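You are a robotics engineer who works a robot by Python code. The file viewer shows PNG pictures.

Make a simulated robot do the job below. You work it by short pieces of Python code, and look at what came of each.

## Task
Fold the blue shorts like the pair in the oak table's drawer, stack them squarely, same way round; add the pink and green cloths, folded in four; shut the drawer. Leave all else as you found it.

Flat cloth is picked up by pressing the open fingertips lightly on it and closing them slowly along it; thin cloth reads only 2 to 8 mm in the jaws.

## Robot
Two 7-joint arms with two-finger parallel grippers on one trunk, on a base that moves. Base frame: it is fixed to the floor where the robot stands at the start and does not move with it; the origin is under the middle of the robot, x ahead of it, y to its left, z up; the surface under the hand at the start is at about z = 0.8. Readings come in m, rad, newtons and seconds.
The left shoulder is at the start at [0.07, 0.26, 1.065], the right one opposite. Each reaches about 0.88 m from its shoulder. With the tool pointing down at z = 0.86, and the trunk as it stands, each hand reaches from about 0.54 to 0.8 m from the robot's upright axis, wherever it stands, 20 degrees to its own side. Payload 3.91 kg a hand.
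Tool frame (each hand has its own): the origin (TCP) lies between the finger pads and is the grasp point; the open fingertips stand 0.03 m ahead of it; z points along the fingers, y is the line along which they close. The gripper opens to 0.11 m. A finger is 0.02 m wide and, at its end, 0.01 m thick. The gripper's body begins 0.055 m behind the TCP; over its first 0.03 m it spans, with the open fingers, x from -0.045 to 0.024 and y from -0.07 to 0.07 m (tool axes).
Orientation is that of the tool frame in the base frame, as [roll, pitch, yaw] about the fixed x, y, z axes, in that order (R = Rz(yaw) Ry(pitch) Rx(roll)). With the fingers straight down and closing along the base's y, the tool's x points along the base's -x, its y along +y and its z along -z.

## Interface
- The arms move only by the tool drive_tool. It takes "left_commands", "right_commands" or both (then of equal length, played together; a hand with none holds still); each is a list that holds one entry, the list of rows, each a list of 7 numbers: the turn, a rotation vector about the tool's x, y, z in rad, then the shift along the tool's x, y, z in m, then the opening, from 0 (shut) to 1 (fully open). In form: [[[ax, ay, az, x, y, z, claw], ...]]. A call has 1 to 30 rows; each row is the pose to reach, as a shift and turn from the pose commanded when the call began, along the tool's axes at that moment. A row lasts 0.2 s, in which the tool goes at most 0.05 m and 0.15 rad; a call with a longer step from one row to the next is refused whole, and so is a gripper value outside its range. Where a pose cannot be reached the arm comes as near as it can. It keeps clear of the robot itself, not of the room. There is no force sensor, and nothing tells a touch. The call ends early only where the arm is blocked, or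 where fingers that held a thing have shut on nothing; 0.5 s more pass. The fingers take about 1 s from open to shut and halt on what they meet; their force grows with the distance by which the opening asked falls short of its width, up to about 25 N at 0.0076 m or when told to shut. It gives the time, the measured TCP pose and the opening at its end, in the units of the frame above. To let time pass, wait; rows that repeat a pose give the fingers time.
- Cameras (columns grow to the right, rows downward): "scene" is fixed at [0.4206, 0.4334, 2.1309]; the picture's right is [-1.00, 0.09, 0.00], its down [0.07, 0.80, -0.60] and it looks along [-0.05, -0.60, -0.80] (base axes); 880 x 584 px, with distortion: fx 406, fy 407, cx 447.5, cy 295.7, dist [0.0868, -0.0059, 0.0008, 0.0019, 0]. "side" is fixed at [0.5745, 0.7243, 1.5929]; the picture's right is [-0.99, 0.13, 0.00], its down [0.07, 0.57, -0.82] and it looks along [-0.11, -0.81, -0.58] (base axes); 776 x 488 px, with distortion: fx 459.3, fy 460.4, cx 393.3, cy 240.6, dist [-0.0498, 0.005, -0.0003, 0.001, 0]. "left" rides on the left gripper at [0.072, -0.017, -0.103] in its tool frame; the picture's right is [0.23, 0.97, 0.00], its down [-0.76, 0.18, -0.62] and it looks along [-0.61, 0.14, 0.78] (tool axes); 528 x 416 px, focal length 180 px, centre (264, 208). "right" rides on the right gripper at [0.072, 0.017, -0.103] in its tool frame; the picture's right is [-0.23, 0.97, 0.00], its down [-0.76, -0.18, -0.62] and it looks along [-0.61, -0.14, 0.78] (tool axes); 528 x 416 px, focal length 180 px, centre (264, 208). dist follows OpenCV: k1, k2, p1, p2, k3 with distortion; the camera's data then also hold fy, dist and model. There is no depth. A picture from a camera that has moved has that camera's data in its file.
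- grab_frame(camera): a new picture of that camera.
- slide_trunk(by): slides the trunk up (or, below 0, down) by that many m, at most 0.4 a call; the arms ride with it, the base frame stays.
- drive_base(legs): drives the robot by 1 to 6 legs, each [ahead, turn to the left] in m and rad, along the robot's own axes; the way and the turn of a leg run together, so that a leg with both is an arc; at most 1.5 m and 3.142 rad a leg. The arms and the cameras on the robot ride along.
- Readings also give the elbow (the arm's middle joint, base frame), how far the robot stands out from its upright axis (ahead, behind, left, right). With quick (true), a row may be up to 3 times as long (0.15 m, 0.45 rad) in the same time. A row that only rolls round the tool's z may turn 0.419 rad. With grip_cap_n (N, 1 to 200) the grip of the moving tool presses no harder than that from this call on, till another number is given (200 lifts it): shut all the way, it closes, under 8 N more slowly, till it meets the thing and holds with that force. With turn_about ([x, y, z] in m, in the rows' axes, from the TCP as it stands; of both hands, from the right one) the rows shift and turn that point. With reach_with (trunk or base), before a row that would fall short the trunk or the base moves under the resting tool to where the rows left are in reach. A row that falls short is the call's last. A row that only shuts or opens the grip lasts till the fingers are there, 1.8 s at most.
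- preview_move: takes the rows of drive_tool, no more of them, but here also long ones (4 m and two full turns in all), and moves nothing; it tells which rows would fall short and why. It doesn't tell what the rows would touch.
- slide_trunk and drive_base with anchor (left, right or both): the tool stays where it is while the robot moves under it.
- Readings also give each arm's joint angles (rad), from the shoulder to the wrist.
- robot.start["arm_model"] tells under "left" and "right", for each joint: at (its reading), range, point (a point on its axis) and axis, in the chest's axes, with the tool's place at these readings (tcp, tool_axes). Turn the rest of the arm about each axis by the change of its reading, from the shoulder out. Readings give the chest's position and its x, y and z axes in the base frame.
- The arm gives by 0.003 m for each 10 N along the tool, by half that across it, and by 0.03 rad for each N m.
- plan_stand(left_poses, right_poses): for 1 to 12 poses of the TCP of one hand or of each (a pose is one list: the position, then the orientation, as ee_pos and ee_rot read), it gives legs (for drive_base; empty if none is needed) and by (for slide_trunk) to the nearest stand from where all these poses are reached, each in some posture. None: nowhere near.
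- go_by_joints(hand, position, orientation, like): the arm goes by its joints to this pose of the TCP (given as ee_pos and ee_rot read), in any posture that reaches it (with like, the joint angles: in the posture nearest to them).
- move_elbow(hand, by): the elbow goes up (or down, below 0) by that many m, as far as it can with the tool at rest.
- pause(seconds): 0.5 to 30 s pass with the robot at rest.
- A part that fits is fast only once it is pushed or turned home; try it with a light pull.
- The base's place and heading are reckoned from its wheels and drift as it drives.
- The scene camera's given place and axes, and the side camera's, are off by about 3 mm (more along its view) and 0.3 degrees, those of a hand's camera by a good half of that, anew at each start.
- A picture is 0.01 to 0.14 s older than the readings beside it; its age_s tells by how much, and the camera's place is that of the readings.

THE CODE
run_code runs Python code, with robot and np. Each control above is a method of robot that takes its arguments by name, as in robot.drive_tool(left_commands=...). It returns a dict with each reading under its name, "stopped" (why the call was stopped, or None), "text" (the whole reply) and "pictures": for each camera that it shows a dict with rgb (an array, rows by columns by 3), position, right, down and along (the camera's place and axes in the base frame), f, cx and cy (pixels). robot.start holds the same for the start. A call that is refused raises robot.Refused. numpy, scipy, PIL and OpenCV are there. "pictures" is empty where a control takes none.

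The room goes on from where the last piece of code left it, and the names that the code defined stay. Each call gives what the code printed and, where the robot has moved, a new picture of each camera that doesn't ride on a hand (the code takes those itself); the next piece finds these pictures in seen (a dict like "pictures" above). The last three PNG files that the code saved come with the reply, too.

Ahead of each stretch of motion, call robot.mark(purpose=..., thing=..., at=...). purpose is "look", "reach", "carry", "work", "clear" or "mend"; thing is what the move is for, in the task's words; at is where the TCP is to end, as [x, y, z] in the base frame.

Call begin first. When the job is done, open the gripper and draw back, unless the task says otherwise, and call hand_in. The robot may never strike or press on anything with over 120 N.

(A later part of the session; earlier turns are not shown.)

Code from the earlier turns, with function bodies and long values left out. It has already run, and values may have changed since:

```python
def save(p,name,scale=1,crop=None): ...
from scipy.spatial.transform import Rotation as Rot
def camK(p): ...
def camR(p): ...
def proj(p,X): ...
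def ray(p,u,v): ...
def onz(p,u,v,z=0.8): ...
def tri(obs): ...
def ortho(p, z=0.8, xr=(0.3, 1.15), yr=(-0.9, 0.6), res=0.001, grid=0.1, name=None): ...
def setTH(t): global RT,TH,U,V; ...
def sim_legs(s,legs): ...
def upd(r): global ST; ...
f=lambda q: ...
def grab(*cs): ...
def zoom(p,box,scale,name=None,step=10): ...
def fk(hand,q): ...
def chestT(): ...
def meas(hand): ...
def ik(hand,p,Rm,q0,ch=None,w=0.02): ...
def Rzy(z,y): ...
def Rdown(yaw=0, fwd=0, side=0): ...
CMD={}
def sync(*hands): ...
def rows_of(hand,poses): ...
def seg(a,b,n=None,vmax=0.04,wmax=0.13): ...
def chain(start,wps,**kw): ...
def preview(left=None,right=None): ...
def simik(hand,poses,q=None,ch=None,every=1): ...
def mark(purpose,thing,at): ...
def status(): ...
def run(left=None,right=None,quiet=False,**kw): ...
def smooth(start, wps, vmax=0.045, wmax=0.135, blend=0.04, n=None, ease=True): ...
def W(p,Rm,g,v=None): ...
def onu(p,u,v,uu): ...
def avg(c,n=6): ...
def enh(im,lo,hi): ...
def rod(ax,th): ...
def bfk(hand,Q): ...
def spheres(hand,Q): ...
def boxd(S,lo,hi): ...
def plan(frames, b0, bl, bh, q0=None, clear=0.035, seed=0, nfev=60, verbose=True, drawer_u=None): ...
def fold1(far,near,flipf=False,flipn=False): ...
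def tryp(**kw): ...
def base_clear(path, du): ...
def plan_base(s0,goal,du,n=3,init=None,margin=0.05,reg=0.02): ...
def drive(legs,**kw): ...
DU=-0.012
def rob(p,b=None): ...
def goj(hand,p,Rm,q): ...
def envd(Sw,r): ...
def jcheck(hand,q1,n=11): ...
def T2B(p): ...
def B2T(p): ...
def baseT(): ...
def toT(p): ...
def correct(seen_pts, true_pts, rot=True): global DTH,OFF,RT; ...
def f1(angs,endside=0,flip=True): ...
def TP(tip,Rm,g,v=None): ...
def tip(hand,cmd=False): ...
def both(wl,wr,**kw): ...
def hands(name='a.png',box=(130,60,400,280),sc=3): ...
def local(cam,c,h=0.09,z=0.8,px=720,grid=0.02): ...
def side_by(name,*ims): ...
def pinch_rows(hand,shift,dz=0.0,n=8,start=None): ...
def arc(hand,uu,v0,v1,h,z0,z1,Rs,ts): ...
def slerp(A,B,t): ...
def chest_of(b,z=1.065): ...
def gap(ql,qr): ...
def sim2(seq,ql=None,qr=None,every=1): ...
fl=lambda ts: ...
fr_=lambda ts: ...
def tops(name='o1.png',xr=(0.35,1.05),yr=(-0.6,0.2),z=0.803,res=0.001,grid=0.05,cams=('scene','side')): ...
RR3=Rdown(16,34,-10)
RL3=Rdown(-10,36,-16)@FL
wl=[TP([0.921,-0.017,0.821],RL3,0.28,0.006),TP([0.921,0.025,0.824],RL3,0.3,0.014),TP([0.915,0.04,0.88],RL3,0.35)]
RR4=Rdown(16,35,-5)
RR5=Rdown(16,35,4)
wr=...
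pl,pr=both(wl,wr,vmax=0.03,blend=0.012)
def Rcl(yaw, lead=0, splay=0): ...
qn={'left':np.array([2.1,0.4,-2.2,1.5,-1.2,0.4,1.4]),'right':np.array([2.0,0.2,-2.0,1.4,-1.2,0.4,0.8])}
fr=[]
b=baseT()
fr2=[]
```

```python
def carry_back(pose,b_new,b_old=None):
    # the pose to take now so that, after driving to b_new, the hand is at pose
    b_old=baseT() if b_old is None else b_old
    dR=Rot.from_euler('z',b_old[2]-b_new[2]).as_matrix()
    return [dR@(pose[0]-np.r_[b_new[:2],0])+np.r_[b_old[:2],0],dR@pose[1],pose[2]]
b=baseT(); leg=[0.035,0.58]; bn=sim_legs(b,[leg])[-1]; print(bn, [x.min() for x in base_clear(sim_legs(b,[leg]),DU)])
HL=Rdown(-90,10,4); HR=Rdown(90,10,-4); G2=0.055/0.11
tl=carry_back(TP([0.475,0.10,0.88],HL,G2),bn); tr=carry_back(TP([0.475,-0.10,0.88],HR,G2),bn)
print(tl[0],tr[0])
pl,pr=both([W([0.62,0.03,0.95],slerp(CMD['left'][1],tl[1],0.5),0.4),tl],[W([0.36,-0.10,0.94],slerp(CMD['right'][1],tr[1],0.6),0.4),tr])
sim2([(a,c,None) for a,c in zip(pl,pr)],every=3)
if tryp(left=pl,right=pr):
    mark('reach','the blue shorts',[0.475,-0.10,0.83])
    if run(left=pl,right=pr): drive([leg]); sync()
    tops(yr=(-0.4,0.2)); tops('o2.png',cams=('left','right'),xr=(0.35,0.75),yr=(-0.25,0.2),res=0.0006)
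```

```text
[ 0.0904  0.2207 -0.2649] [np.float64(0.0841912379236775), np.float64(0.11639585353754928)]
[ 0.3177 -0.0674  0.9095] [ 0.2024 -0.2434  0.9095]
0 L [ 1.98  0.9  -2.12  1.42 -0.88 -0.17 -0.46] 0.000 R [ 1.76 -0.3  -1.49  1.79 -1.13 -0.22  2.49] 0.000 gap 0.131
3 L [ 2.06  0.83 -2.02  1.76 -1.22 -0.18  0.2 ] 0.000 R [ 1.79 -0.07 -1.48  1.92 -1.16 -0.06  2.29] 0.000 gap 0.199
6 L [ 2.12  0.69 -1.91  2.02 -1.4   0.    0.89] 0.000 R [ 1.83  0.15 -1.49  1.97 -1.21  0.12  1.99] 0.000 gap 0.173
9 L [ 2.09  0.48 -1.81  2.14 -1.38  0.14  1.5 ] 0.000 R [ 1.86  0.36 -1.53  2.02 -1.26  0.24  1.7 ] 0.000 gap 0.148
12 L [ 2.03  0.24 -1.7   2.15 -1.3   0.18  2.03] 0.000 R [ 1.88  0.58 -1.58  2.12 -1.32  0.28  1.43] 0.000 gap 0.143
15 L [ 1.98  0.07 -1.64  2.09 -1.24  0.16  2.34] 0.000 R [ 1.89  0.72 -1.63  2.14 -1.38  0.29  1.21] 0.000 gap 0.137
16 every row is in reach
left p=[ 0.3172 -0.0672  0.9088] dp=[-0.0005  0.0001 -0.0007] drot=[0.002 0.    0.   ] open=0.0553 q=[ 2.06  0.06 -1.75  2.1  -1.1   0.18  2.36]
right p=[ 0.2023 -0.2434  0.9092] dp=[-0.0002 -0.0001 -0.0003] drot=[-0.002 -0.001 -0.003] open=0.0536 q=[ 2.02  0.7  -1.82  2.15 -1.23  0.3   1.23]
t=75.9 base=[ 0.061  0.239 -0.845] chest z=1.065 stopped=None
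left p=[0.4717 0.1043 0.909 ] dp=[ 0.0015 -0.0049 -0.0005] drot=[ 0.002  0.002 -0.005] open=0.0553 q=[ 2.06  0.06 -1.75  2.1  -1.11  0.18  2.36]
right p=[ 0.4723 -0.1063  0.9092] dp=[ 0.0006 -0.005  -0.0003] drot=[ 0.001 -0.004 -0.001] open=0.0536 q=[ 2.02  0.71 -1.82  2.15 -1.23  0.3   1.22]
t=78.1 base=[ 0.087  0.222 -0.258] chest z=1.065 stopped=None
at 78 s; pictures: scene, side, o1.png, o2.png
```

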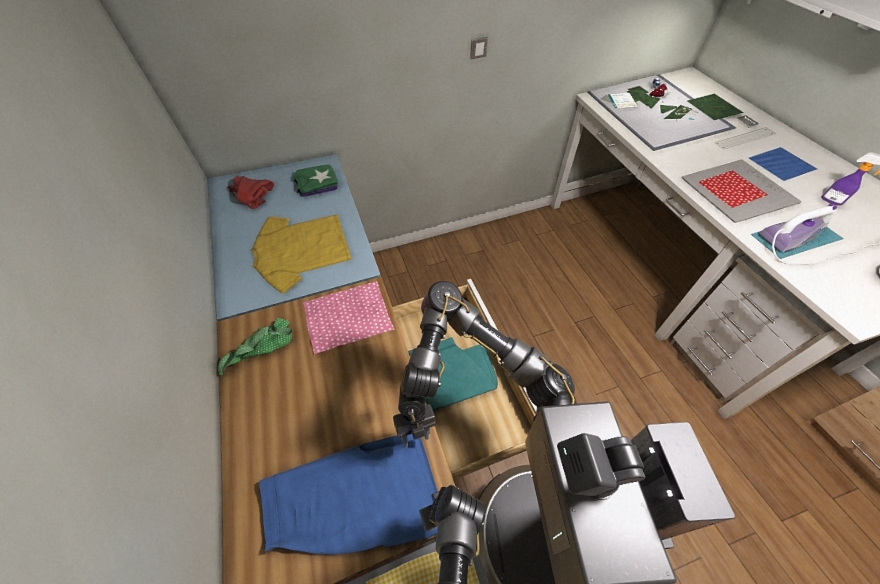

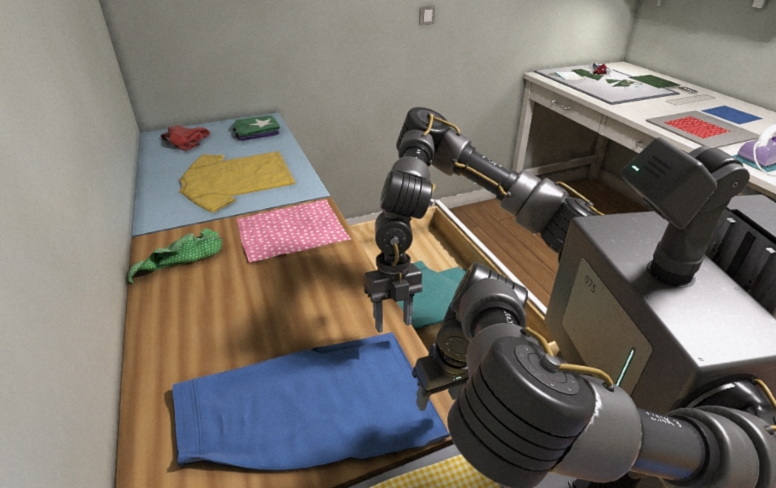

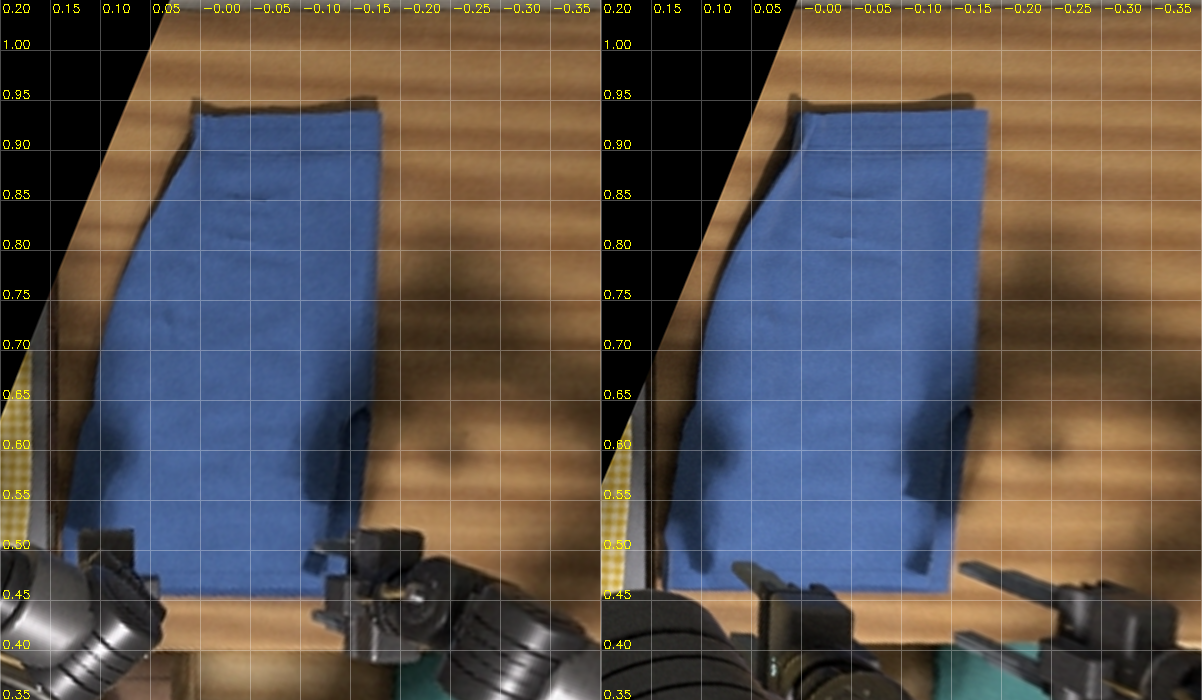

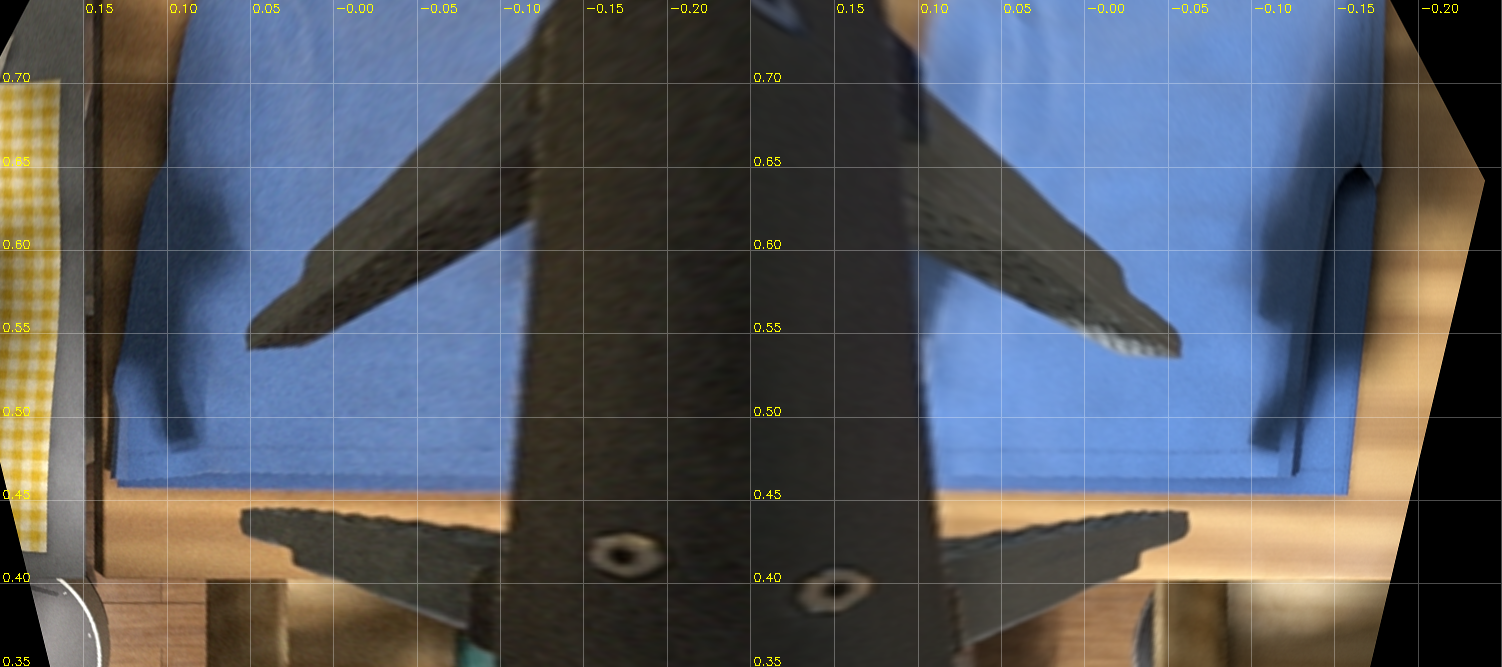

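```python
correct([[0.404,0.137],[0.453,-0.158]],[[0.401,0.143],[0.453,-0.151]],rot=False); sync()
HL=Rdown(-90,3,3); HR=Rdown(90,3,-3)
pl,pr=both([TP([0.4775,0.106,0.83],HL,G2,0.025),TP([0.4775,0.106,0.802],HL,G2,0.01)],[TP([0.4775,-0.097,0.83],HR,G2,0.025),TP([0.4775,-0.097,0.802],HR,G2,0.01)],vmax=0.025,blend=0.015)
if tryp(left=pl,right=pr):
    run(left=pl,right=pr); print(tip('left'),tip('right'))
    grab('left','right'); hands('b.png')
```

```text
turn 0.0000 shift at points [-0.0015  0.0065] resid [[0.0015, 0.0005], [-0.0015, -0.0005]]
6 every row is in reach
left p=[0.4764 0.1079 0.8332] dp=[0.0005 0.0003 0.0013] drot=[-0.006 -0.003  0.004] open=0.0553 q=[ 1.93 -0.05 -1.88  1.99 -1.13  0.12  2.3 ]
right p=[ 0.4764 -0.098   0.8335] dp=[0.0005 0.0006 0.0016] drot=[ 0.002 -0.007  0.005] open=0.0538 q=[ 1.92  0.59 -1.97  2.13 -1.18  0.1   1.25]
t=79.6 base=[ 0.085  0.228 -0.258] chest z=1.066 stopped=None
[0.4781 0.1062 0.8033] [ 0.4782 -0.0964  0.8036]
at 80 s; pictures: scene, side, b.png
```

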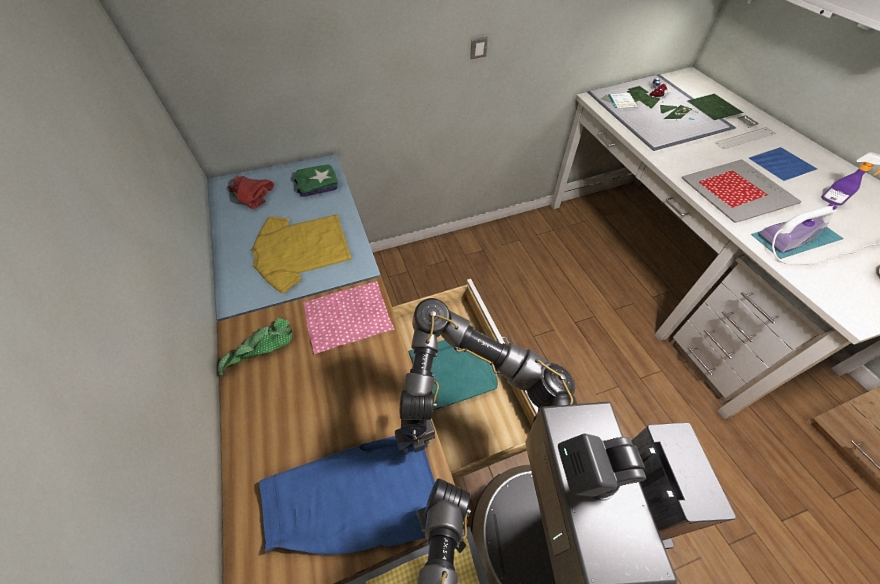

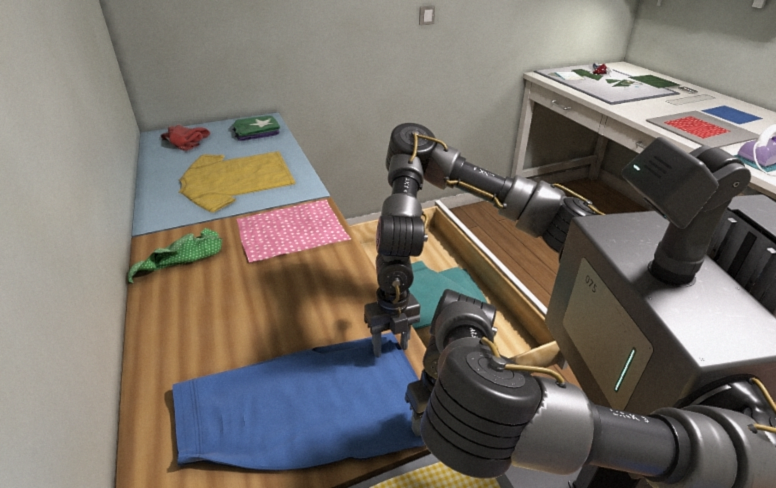

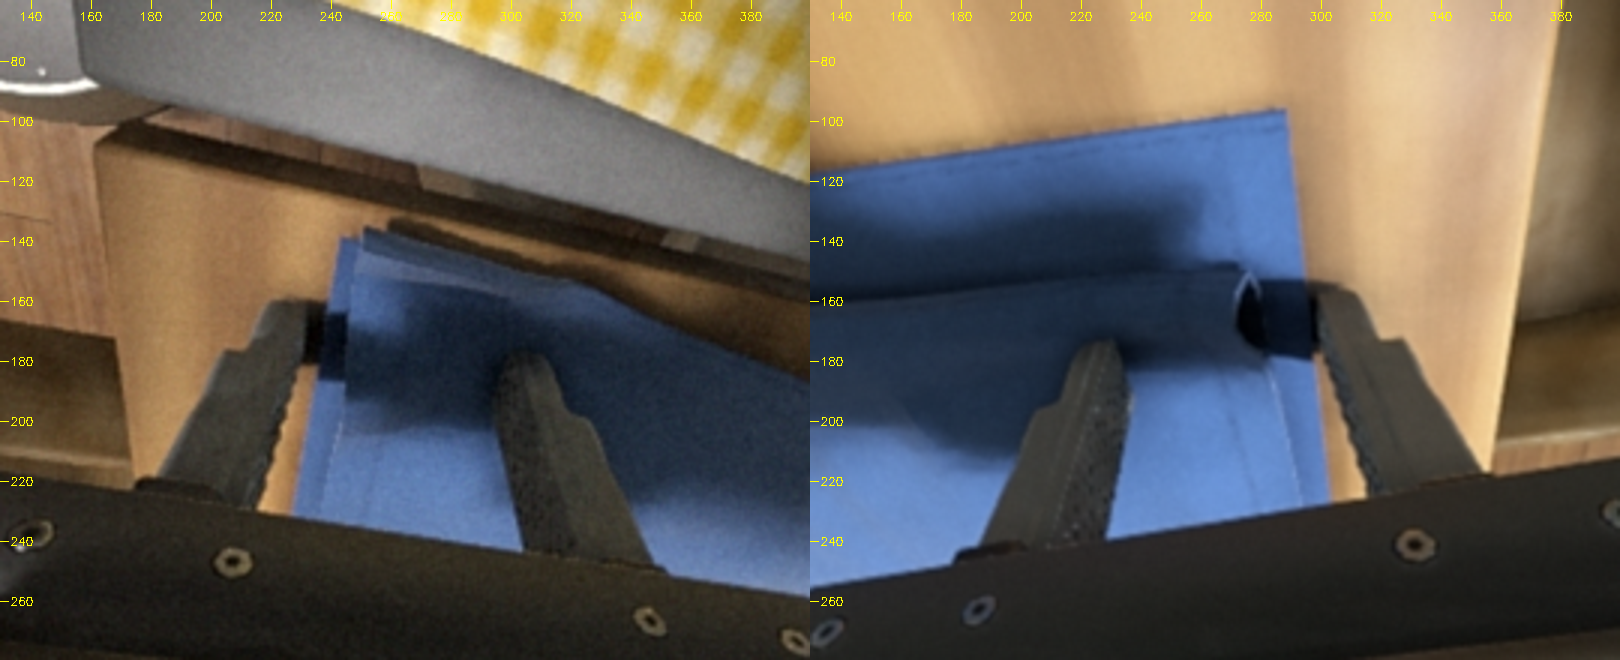

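```python
def pinch_rows(hand,shift,dz=0.0,n=9,start=None):
    p,Rm,g=start or CMD[hand]; out=[]
    for k in range(1,n+1):
        f=k/n; out.append([p+np.array(shift)*min(1,f+0.4/n)+[0,0,dz*min(1,2*f)],Rm,g*(1-f)])
    return out+[out[-1]]
mark('work','the blue shorts',[0.5,-0.097,0.833])
run(left=pinch_rows('left',[0.023,0,0],-0.0013),right=pinch_rows('right',[0.023,0,0],-0.0012))
grab('left','right'); hands('b.png',box=(170,90,370,250),sc=4); tops(yr=(-0.4,0.2))
```

```text
left p=[0.4973 0.1078 0.8338] dp=[-0.0017  0.0003  0.0032] drot=[-0.002 -0.     0.002] open=0.0084 q=[ 1.92 -0.02 -1.9   1.93 -1.13  0.14  2.21]
right p=[ 0.4973 -0.0975  0.8338] dp=[-0.0016  0.001   0.0031] drot=[-0.005 -0.002 -0.001] open=0.0078 q=[ 1.91  0.55 -1.97  2.04 -1.18  0.13  1.2 ]
t=81.7 base=[ 0.085  0.228 -0.258] chest z=1.066 stopped=None
at 82 s; pictures: scene, side, b.png, o1.png
```

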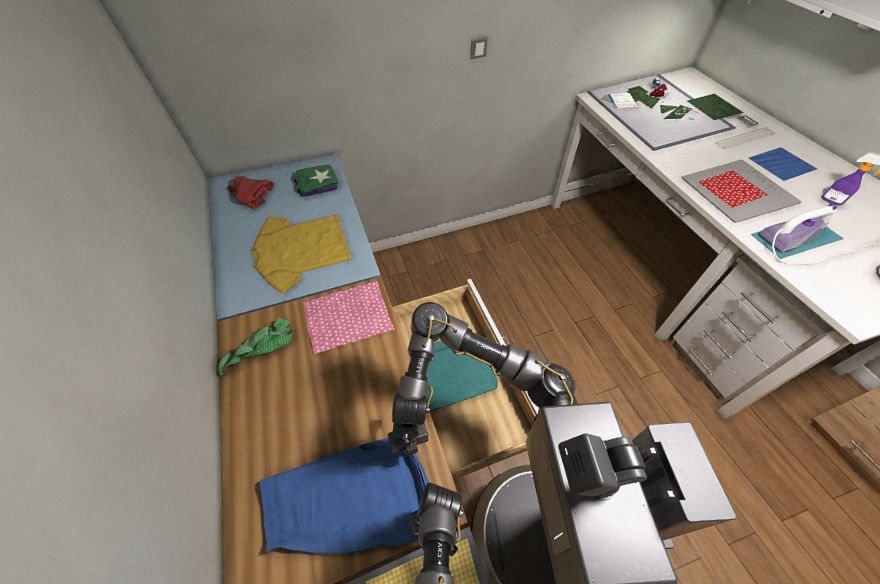

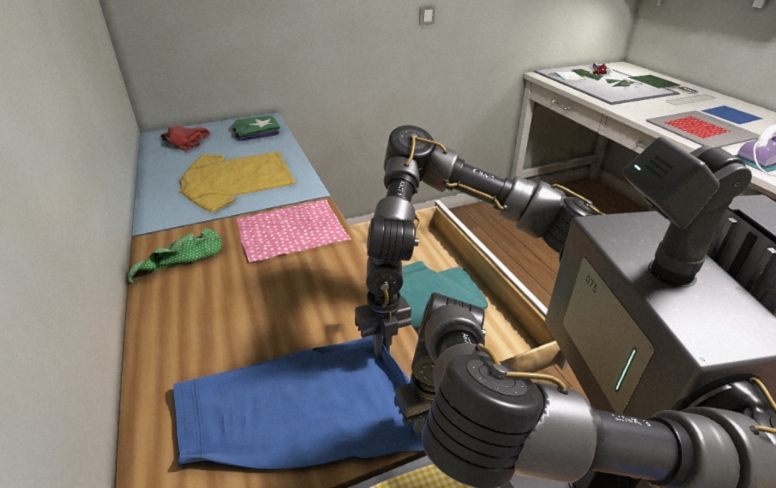

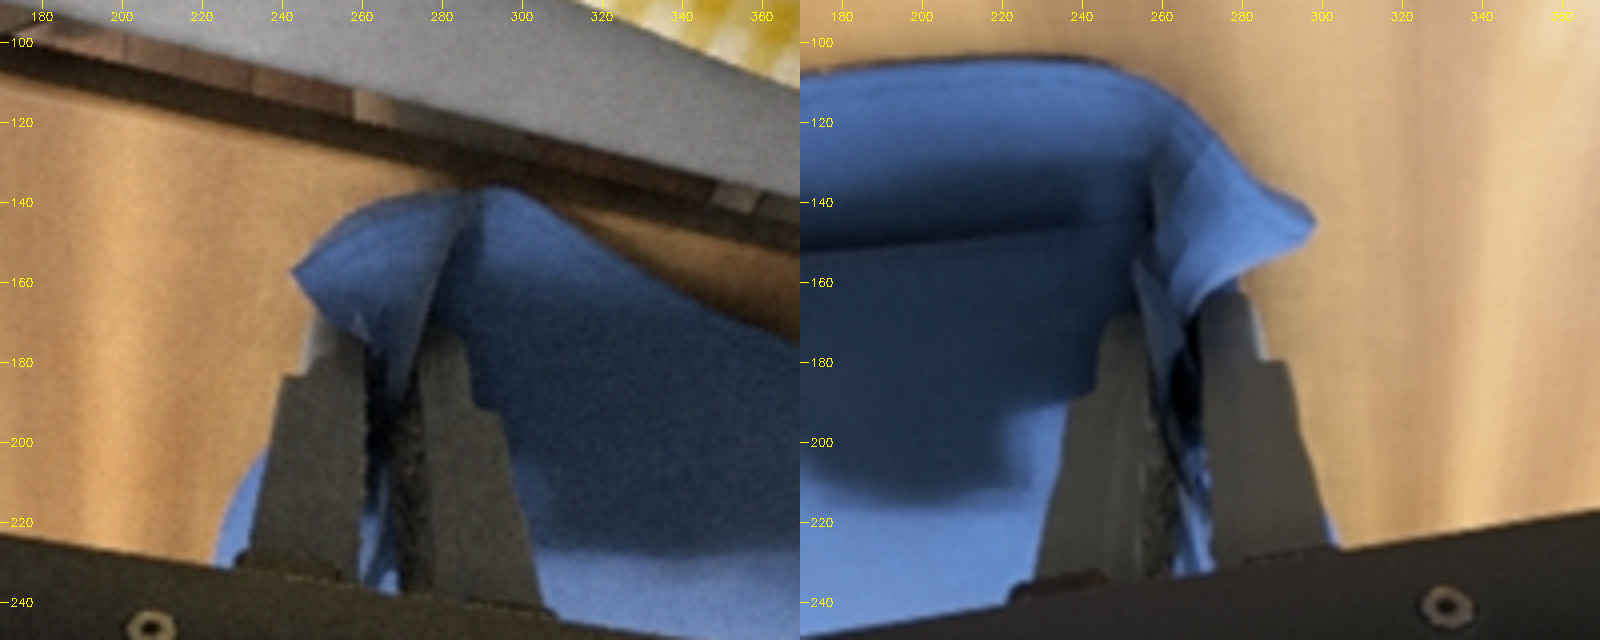

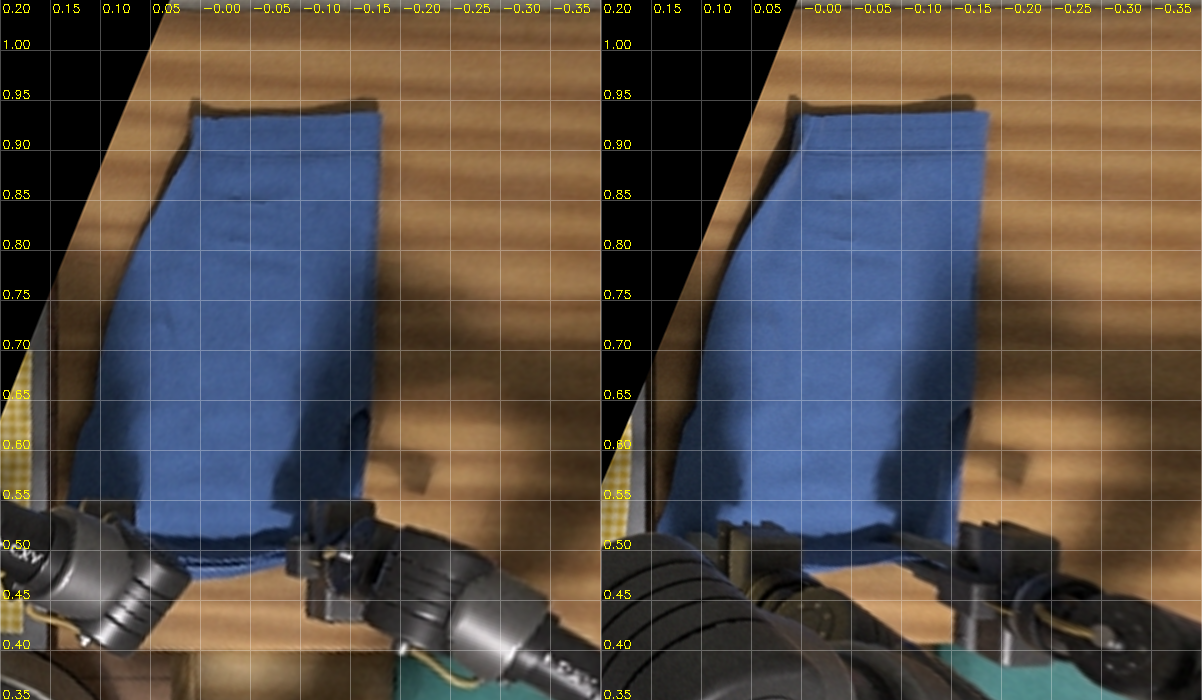

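```python
def foldpath(p0,p1,h,R0,R1,ts=(0.12,0.25,0.38,0.5,0.62,0.75,0.88,1.0)):
    p0=np.array(p0,float);p1=np.array(p1,float); out=[]
    for t in ts:
        s=0.6*(1-np.cos(np.pi*t))/2+0.4*t
        out.append(TP(p0+(p1-p0)*s+[0,0,h*np.sin(np.pi*t)],slerp(R0,R1,t),0))
    return out
EL=Rdown(-90,6,12); ER=Rdown(90,6,-18)
wl=foldpath([0.5,0.106,0.804],[0.815,0.103,0.828],0.122,HL,EL); wr=foldpath([0.5,-0.097,0.804],[0.815,-0.099,0.828],0.122,HR,ER)
pl,pr=both(wl,wr,vmax=0.025,blend=0.02)
sl=smooth(pl[-1],[TP([0.83,0.103,0.829],EL,0.3,0.007),TP([0.875,0.103,0.83],Rdown(-90,6,20),0.33,0.014),TP([0.88,0.103,0.88],Rdown(-90,6,24),0.36)],vmax=0.03,blend=0.012)
sr=smooth(pr[-1],[TP([0.83,-0.099,0.829],Rdown(90,6,-21),0.3,0.007),TP([0.875,-0.099,0.83],Rdown(90,6,-36),0.33,0.014),TP([0.875,-0.099,0.88],Rdown(90,6,-38),0.36)],vmax=0.03,blend=0.012,n=len(sl))
if tryp(left=pl,right=pr) and tryp(left=pl[::2]+sl+[sl[-1]]*(len(sr)-len(sl)),right=pr[::2]+sr):
    mark('work','the blue shorts',pr[-1][0]); run(left=pl,right=pr)
    grab('left','right'); hands('b.png',box=(130,60,400,280),sc=3); tops(yr=(-0.4,0.2))
```

```text
19 every row is in reach
18 every row is in reach
left p=[0.8092 0.1064 0.8575] dp=[0.0004 0.0003 0.0003] drot=[ 0.004 -0.     0.002] open=0.0080 q=[ 1.82 -0.16 -2.34  0.69 -1.    0.6   1.31]
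right p=[ 0.8053 -0.1015  0.8567] dp=[-0.0004  0.0005  0.0003] drot=[-0.002 -0.    -0.   ] open=0.0074 q=[ 1.72 -0.1  -2.4   0.41 -0.86  0.78  0.64]
t=86.1 base=[ 0.085  0.228 -0.258] chest z=1.064 stopped=None
at 86 s; pictures: scene, side, b.png, o1.png
```

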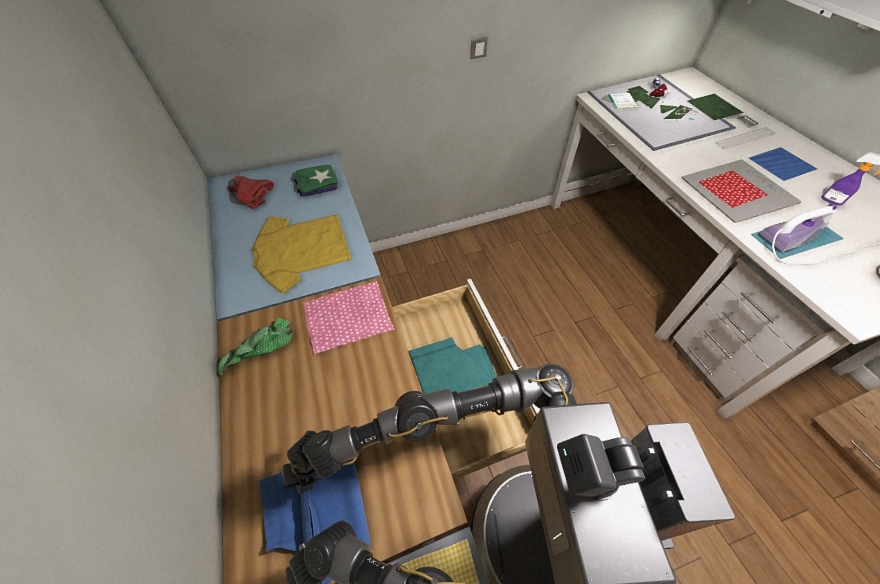

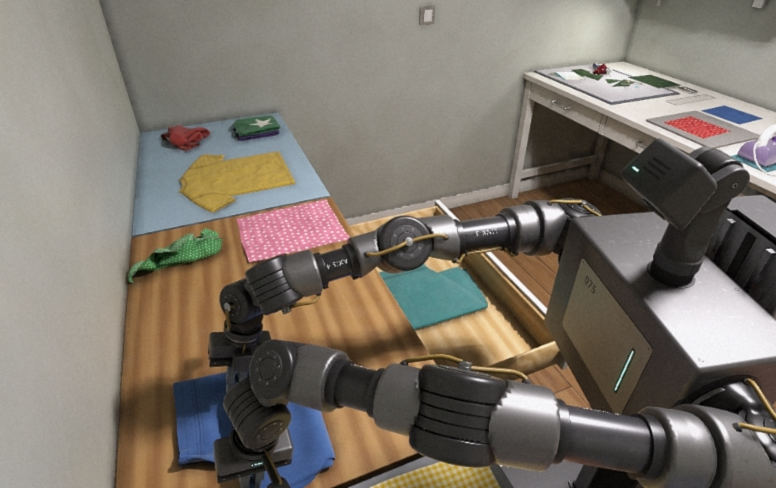

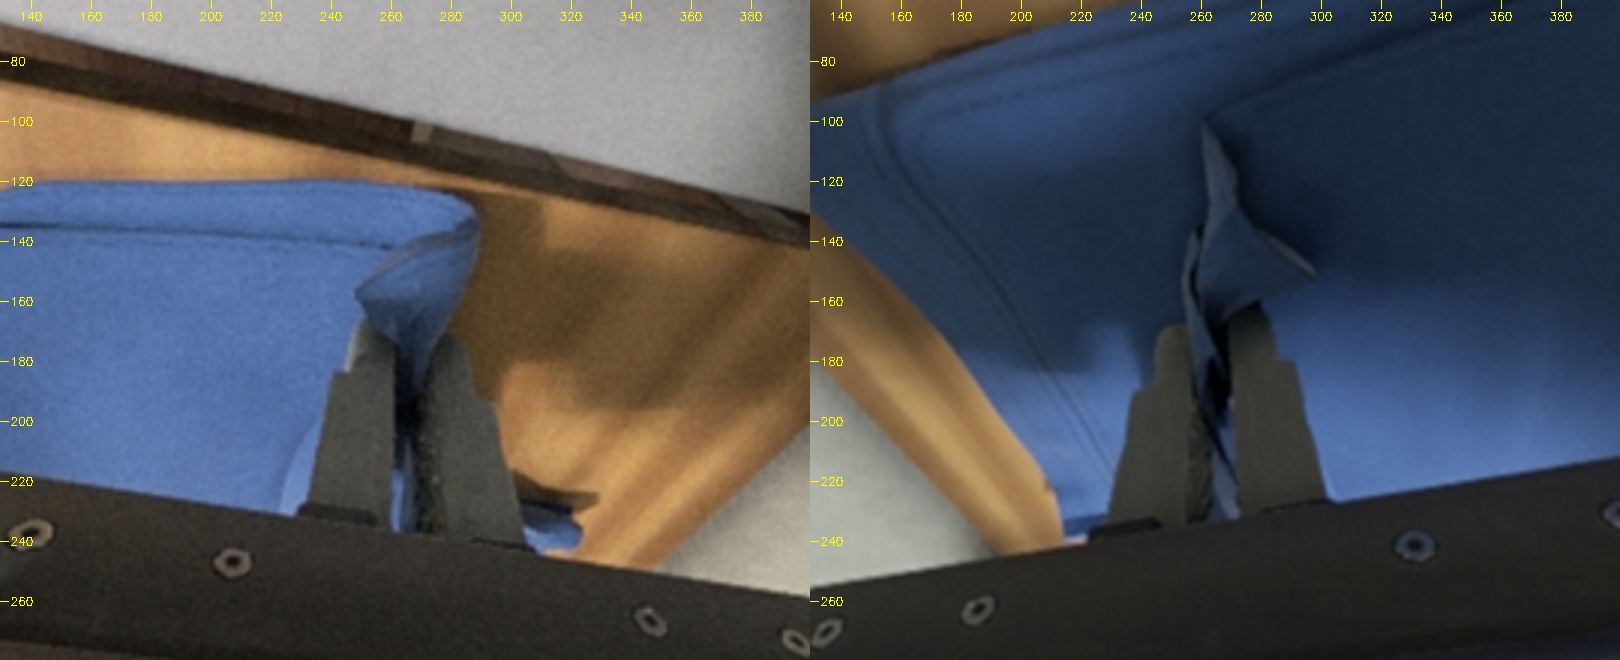

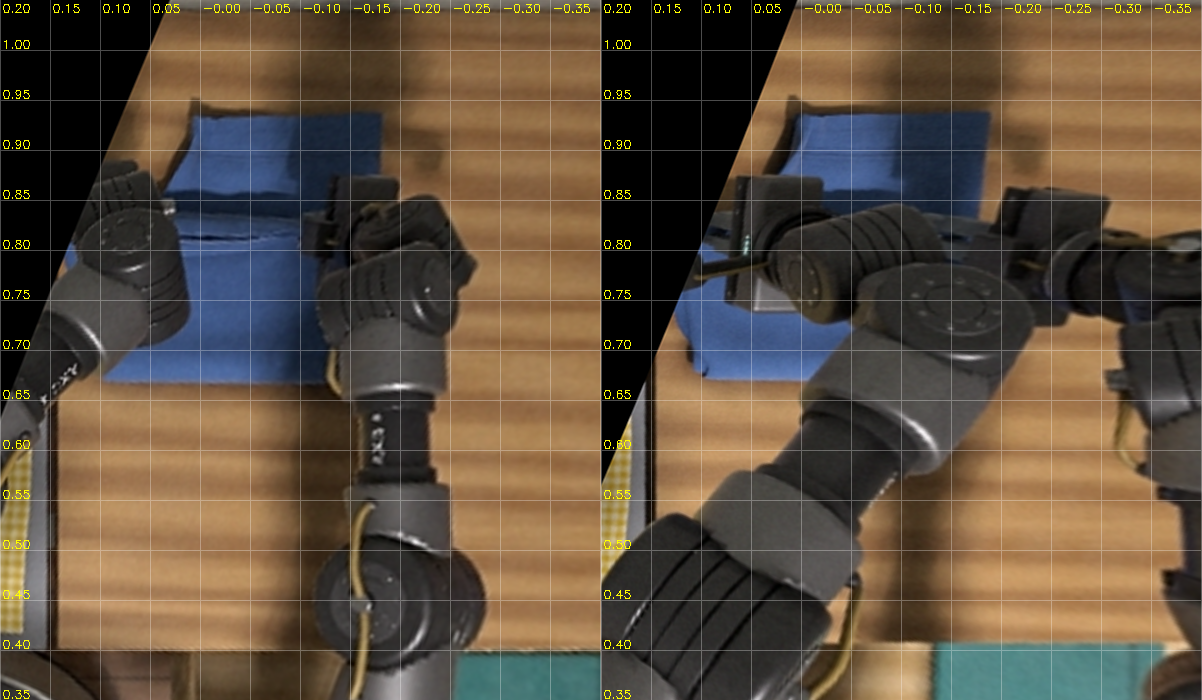

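```python
pl,pr=both([TP([0.83,0.103,0.829],EL,0.3,0.007),TP([0.872,0.103,0.83],Rdown(-90,6,20),0.33,0.014),TP([0.872,0.103,0.885],Rdown(-90,6,24),0.4)],
           [TP([0.83,-0.099,0.829],Rdown(90,6,-21),0.3,0.007),TP([0.872,-0.099,0.832],Rdown(90,6,-35),0.33,0.014),TP([0.868,-0.099,0.885],Rdown(90,6,-37),0.4)],vmax=0.03,blend=0.012)
if tryp(left=pl,right=pr):
    mark('clear','the blue shorts',pr[-1][0]); run(left=pl,right=pr)
    grab('left','right'); hands('b.png',box=(60,20,460,300),sc=2); tops(yr=(-0.3,0.2),xr=(0.55,1.0),res=0.0007)
```

```text
8 every row is in reach
left p=[0.8605 0.1067 0.9123] dp=[0.0007 0.0008 0.    ] drot=[-0.     0.003 -0.002] open=0.0443 q=[ 1.84 -0.2  -2.4   0.53 -0.97  0.56  1.26]
right p=[ 0.8504 -0.1007  0.9092] dp=[0.0005 0.0008 0.0004] drot=[-0.002  0.002 -0.002] open=0.0445 q=[ 1.76  0.07 -2.01  0.67 -0.8   0.25  0.59]
t=88.6 base=[ 0.085  0.228 -0.258] chest z=1.064 stopped=None
at 89 s; pictures: scene, side, b.png, o1.png
```

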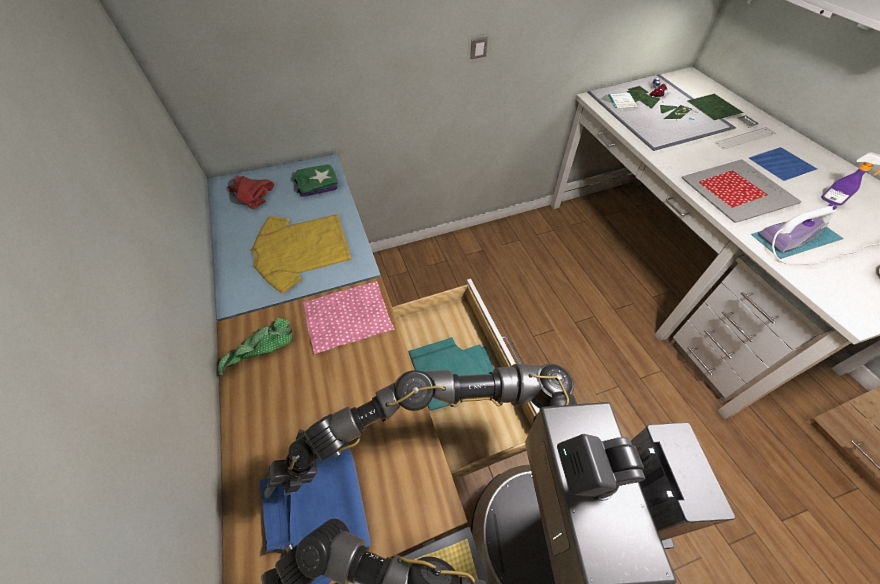

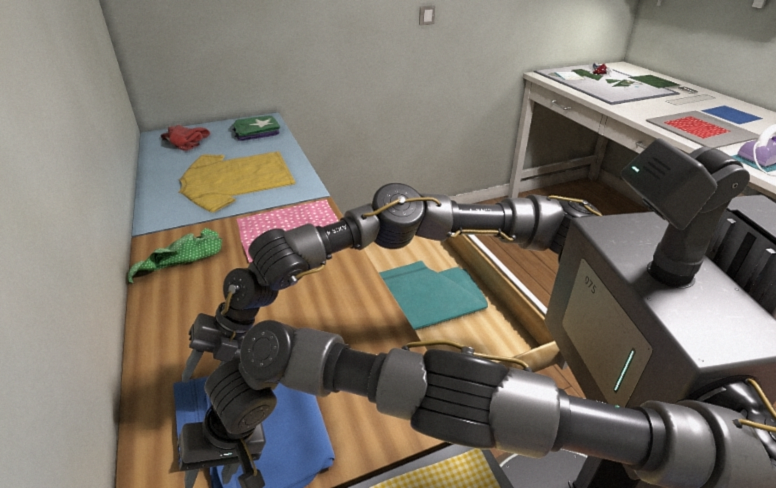

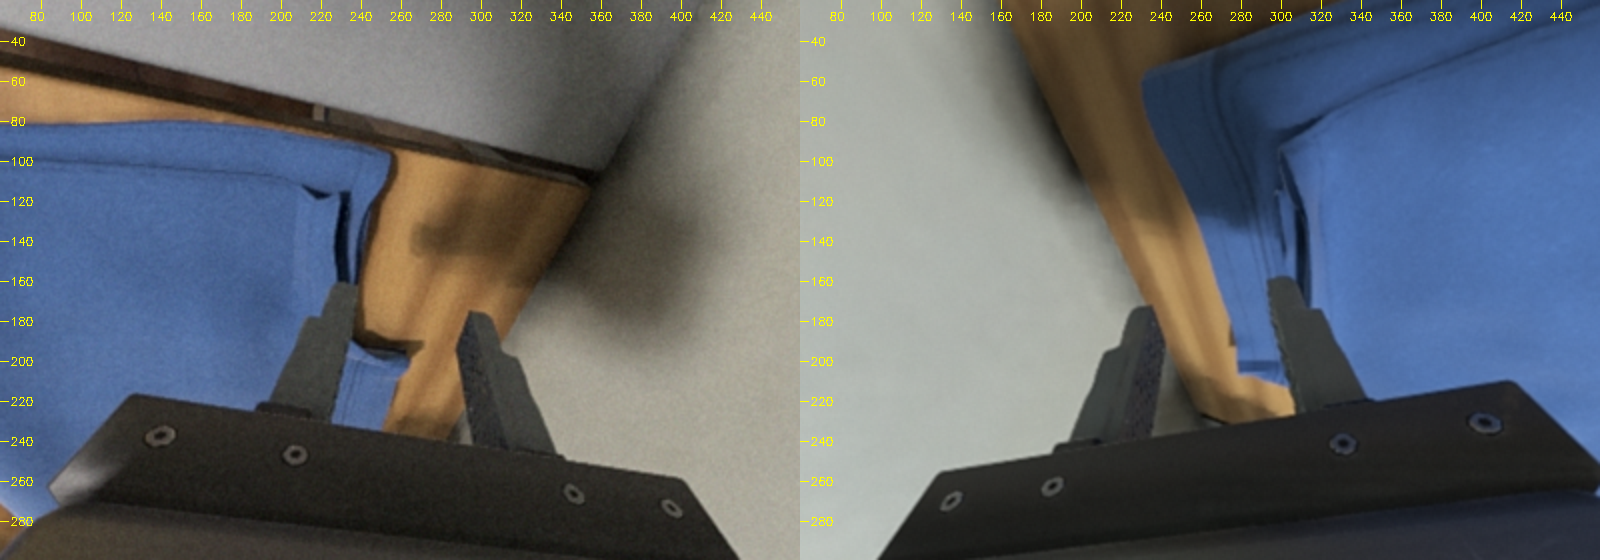

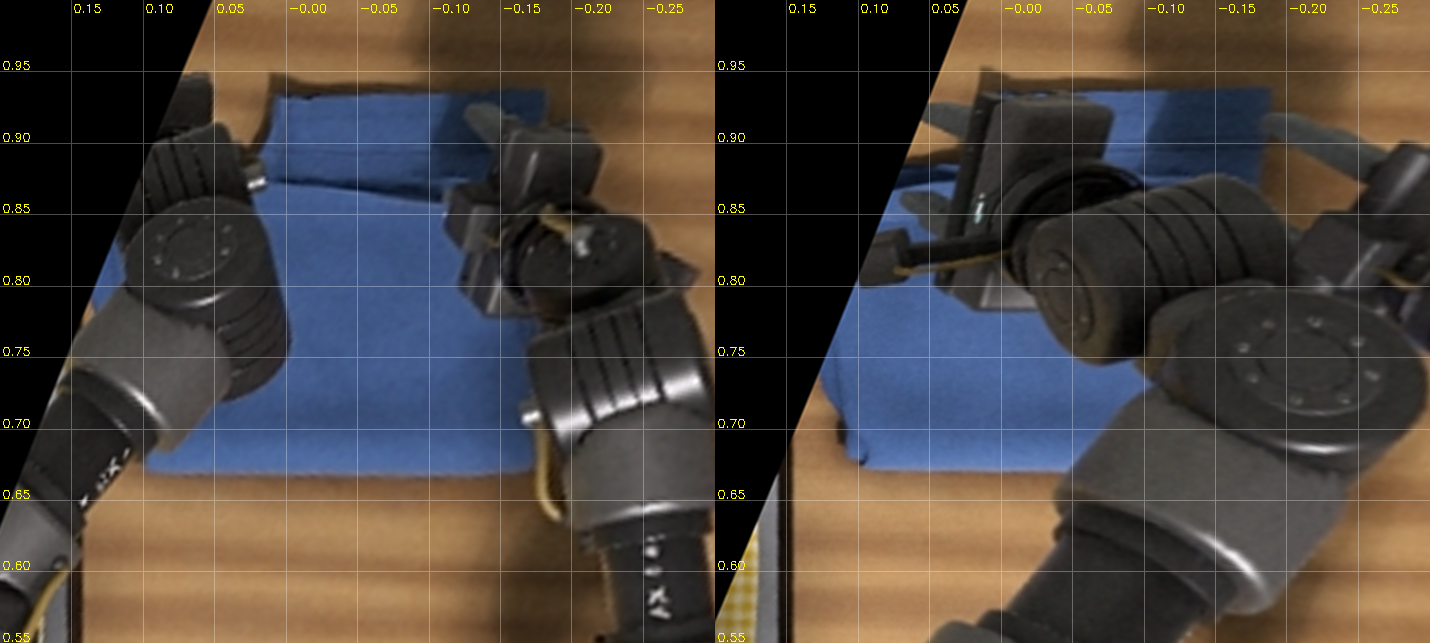

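```python
G3=0.05/0.11
HL=Rdown(-90,3,5); HR=Rdown(90,3,-5)
pl,pr=both([TP([0.76,0.08,0.885],slerp(CMD['left'][1],HL,0.6),G3),TP([0.689,0.064,0.852],HL,G3)],[TP([0.76,-0.12,0.885],slerp(CMD['right'][1],HR,0.6),G3),TP([0.689,-0.134,0.852],HR,G3)],vmax=0.04,blend=0.03)
if tryp(left=pl,right=pr):
    mark('reach','the blue shorts',[0.689,-0.134,0.835]); run(left=pl,right=pr)
    grab('left','right'); hands('b.png',box=(60,20,460,300),sc=2); tops(yr=(-0.3,0.2),xr=(0.55,1.0),res=0.0007)
    side_by('o2.png',local('left',(0.70,0.07),z=0.81),local('right',(0.70,-0.14),z=0.81))
```

```text
7 every row is in reach
left p=[0.6868 0.0662 0.8812] dp=[ 0.0004  0.0007 -0.0006] drot=[0.003 0.002 0.002] open=0.0483 q=[ 1.91 -0.13 -2.01  1.06 -1.24  0.45  1.48]
right p=[ 0.6865 -0.1352  0.8818] dp=[ 0.0001  0.0004 -0.    ] drot=[-0.    -0.005 -0.   ] open=0.0496 q=[ 1.87  0.23 -2.02  1.03 -1.28  0.44  0.57]
t=90.4 base=[ 0.085  0.228 -0.258] chest z=1.064 stopped=None
at 90 s; pictures: scene, side, b.png, o1.png, o2.png
```

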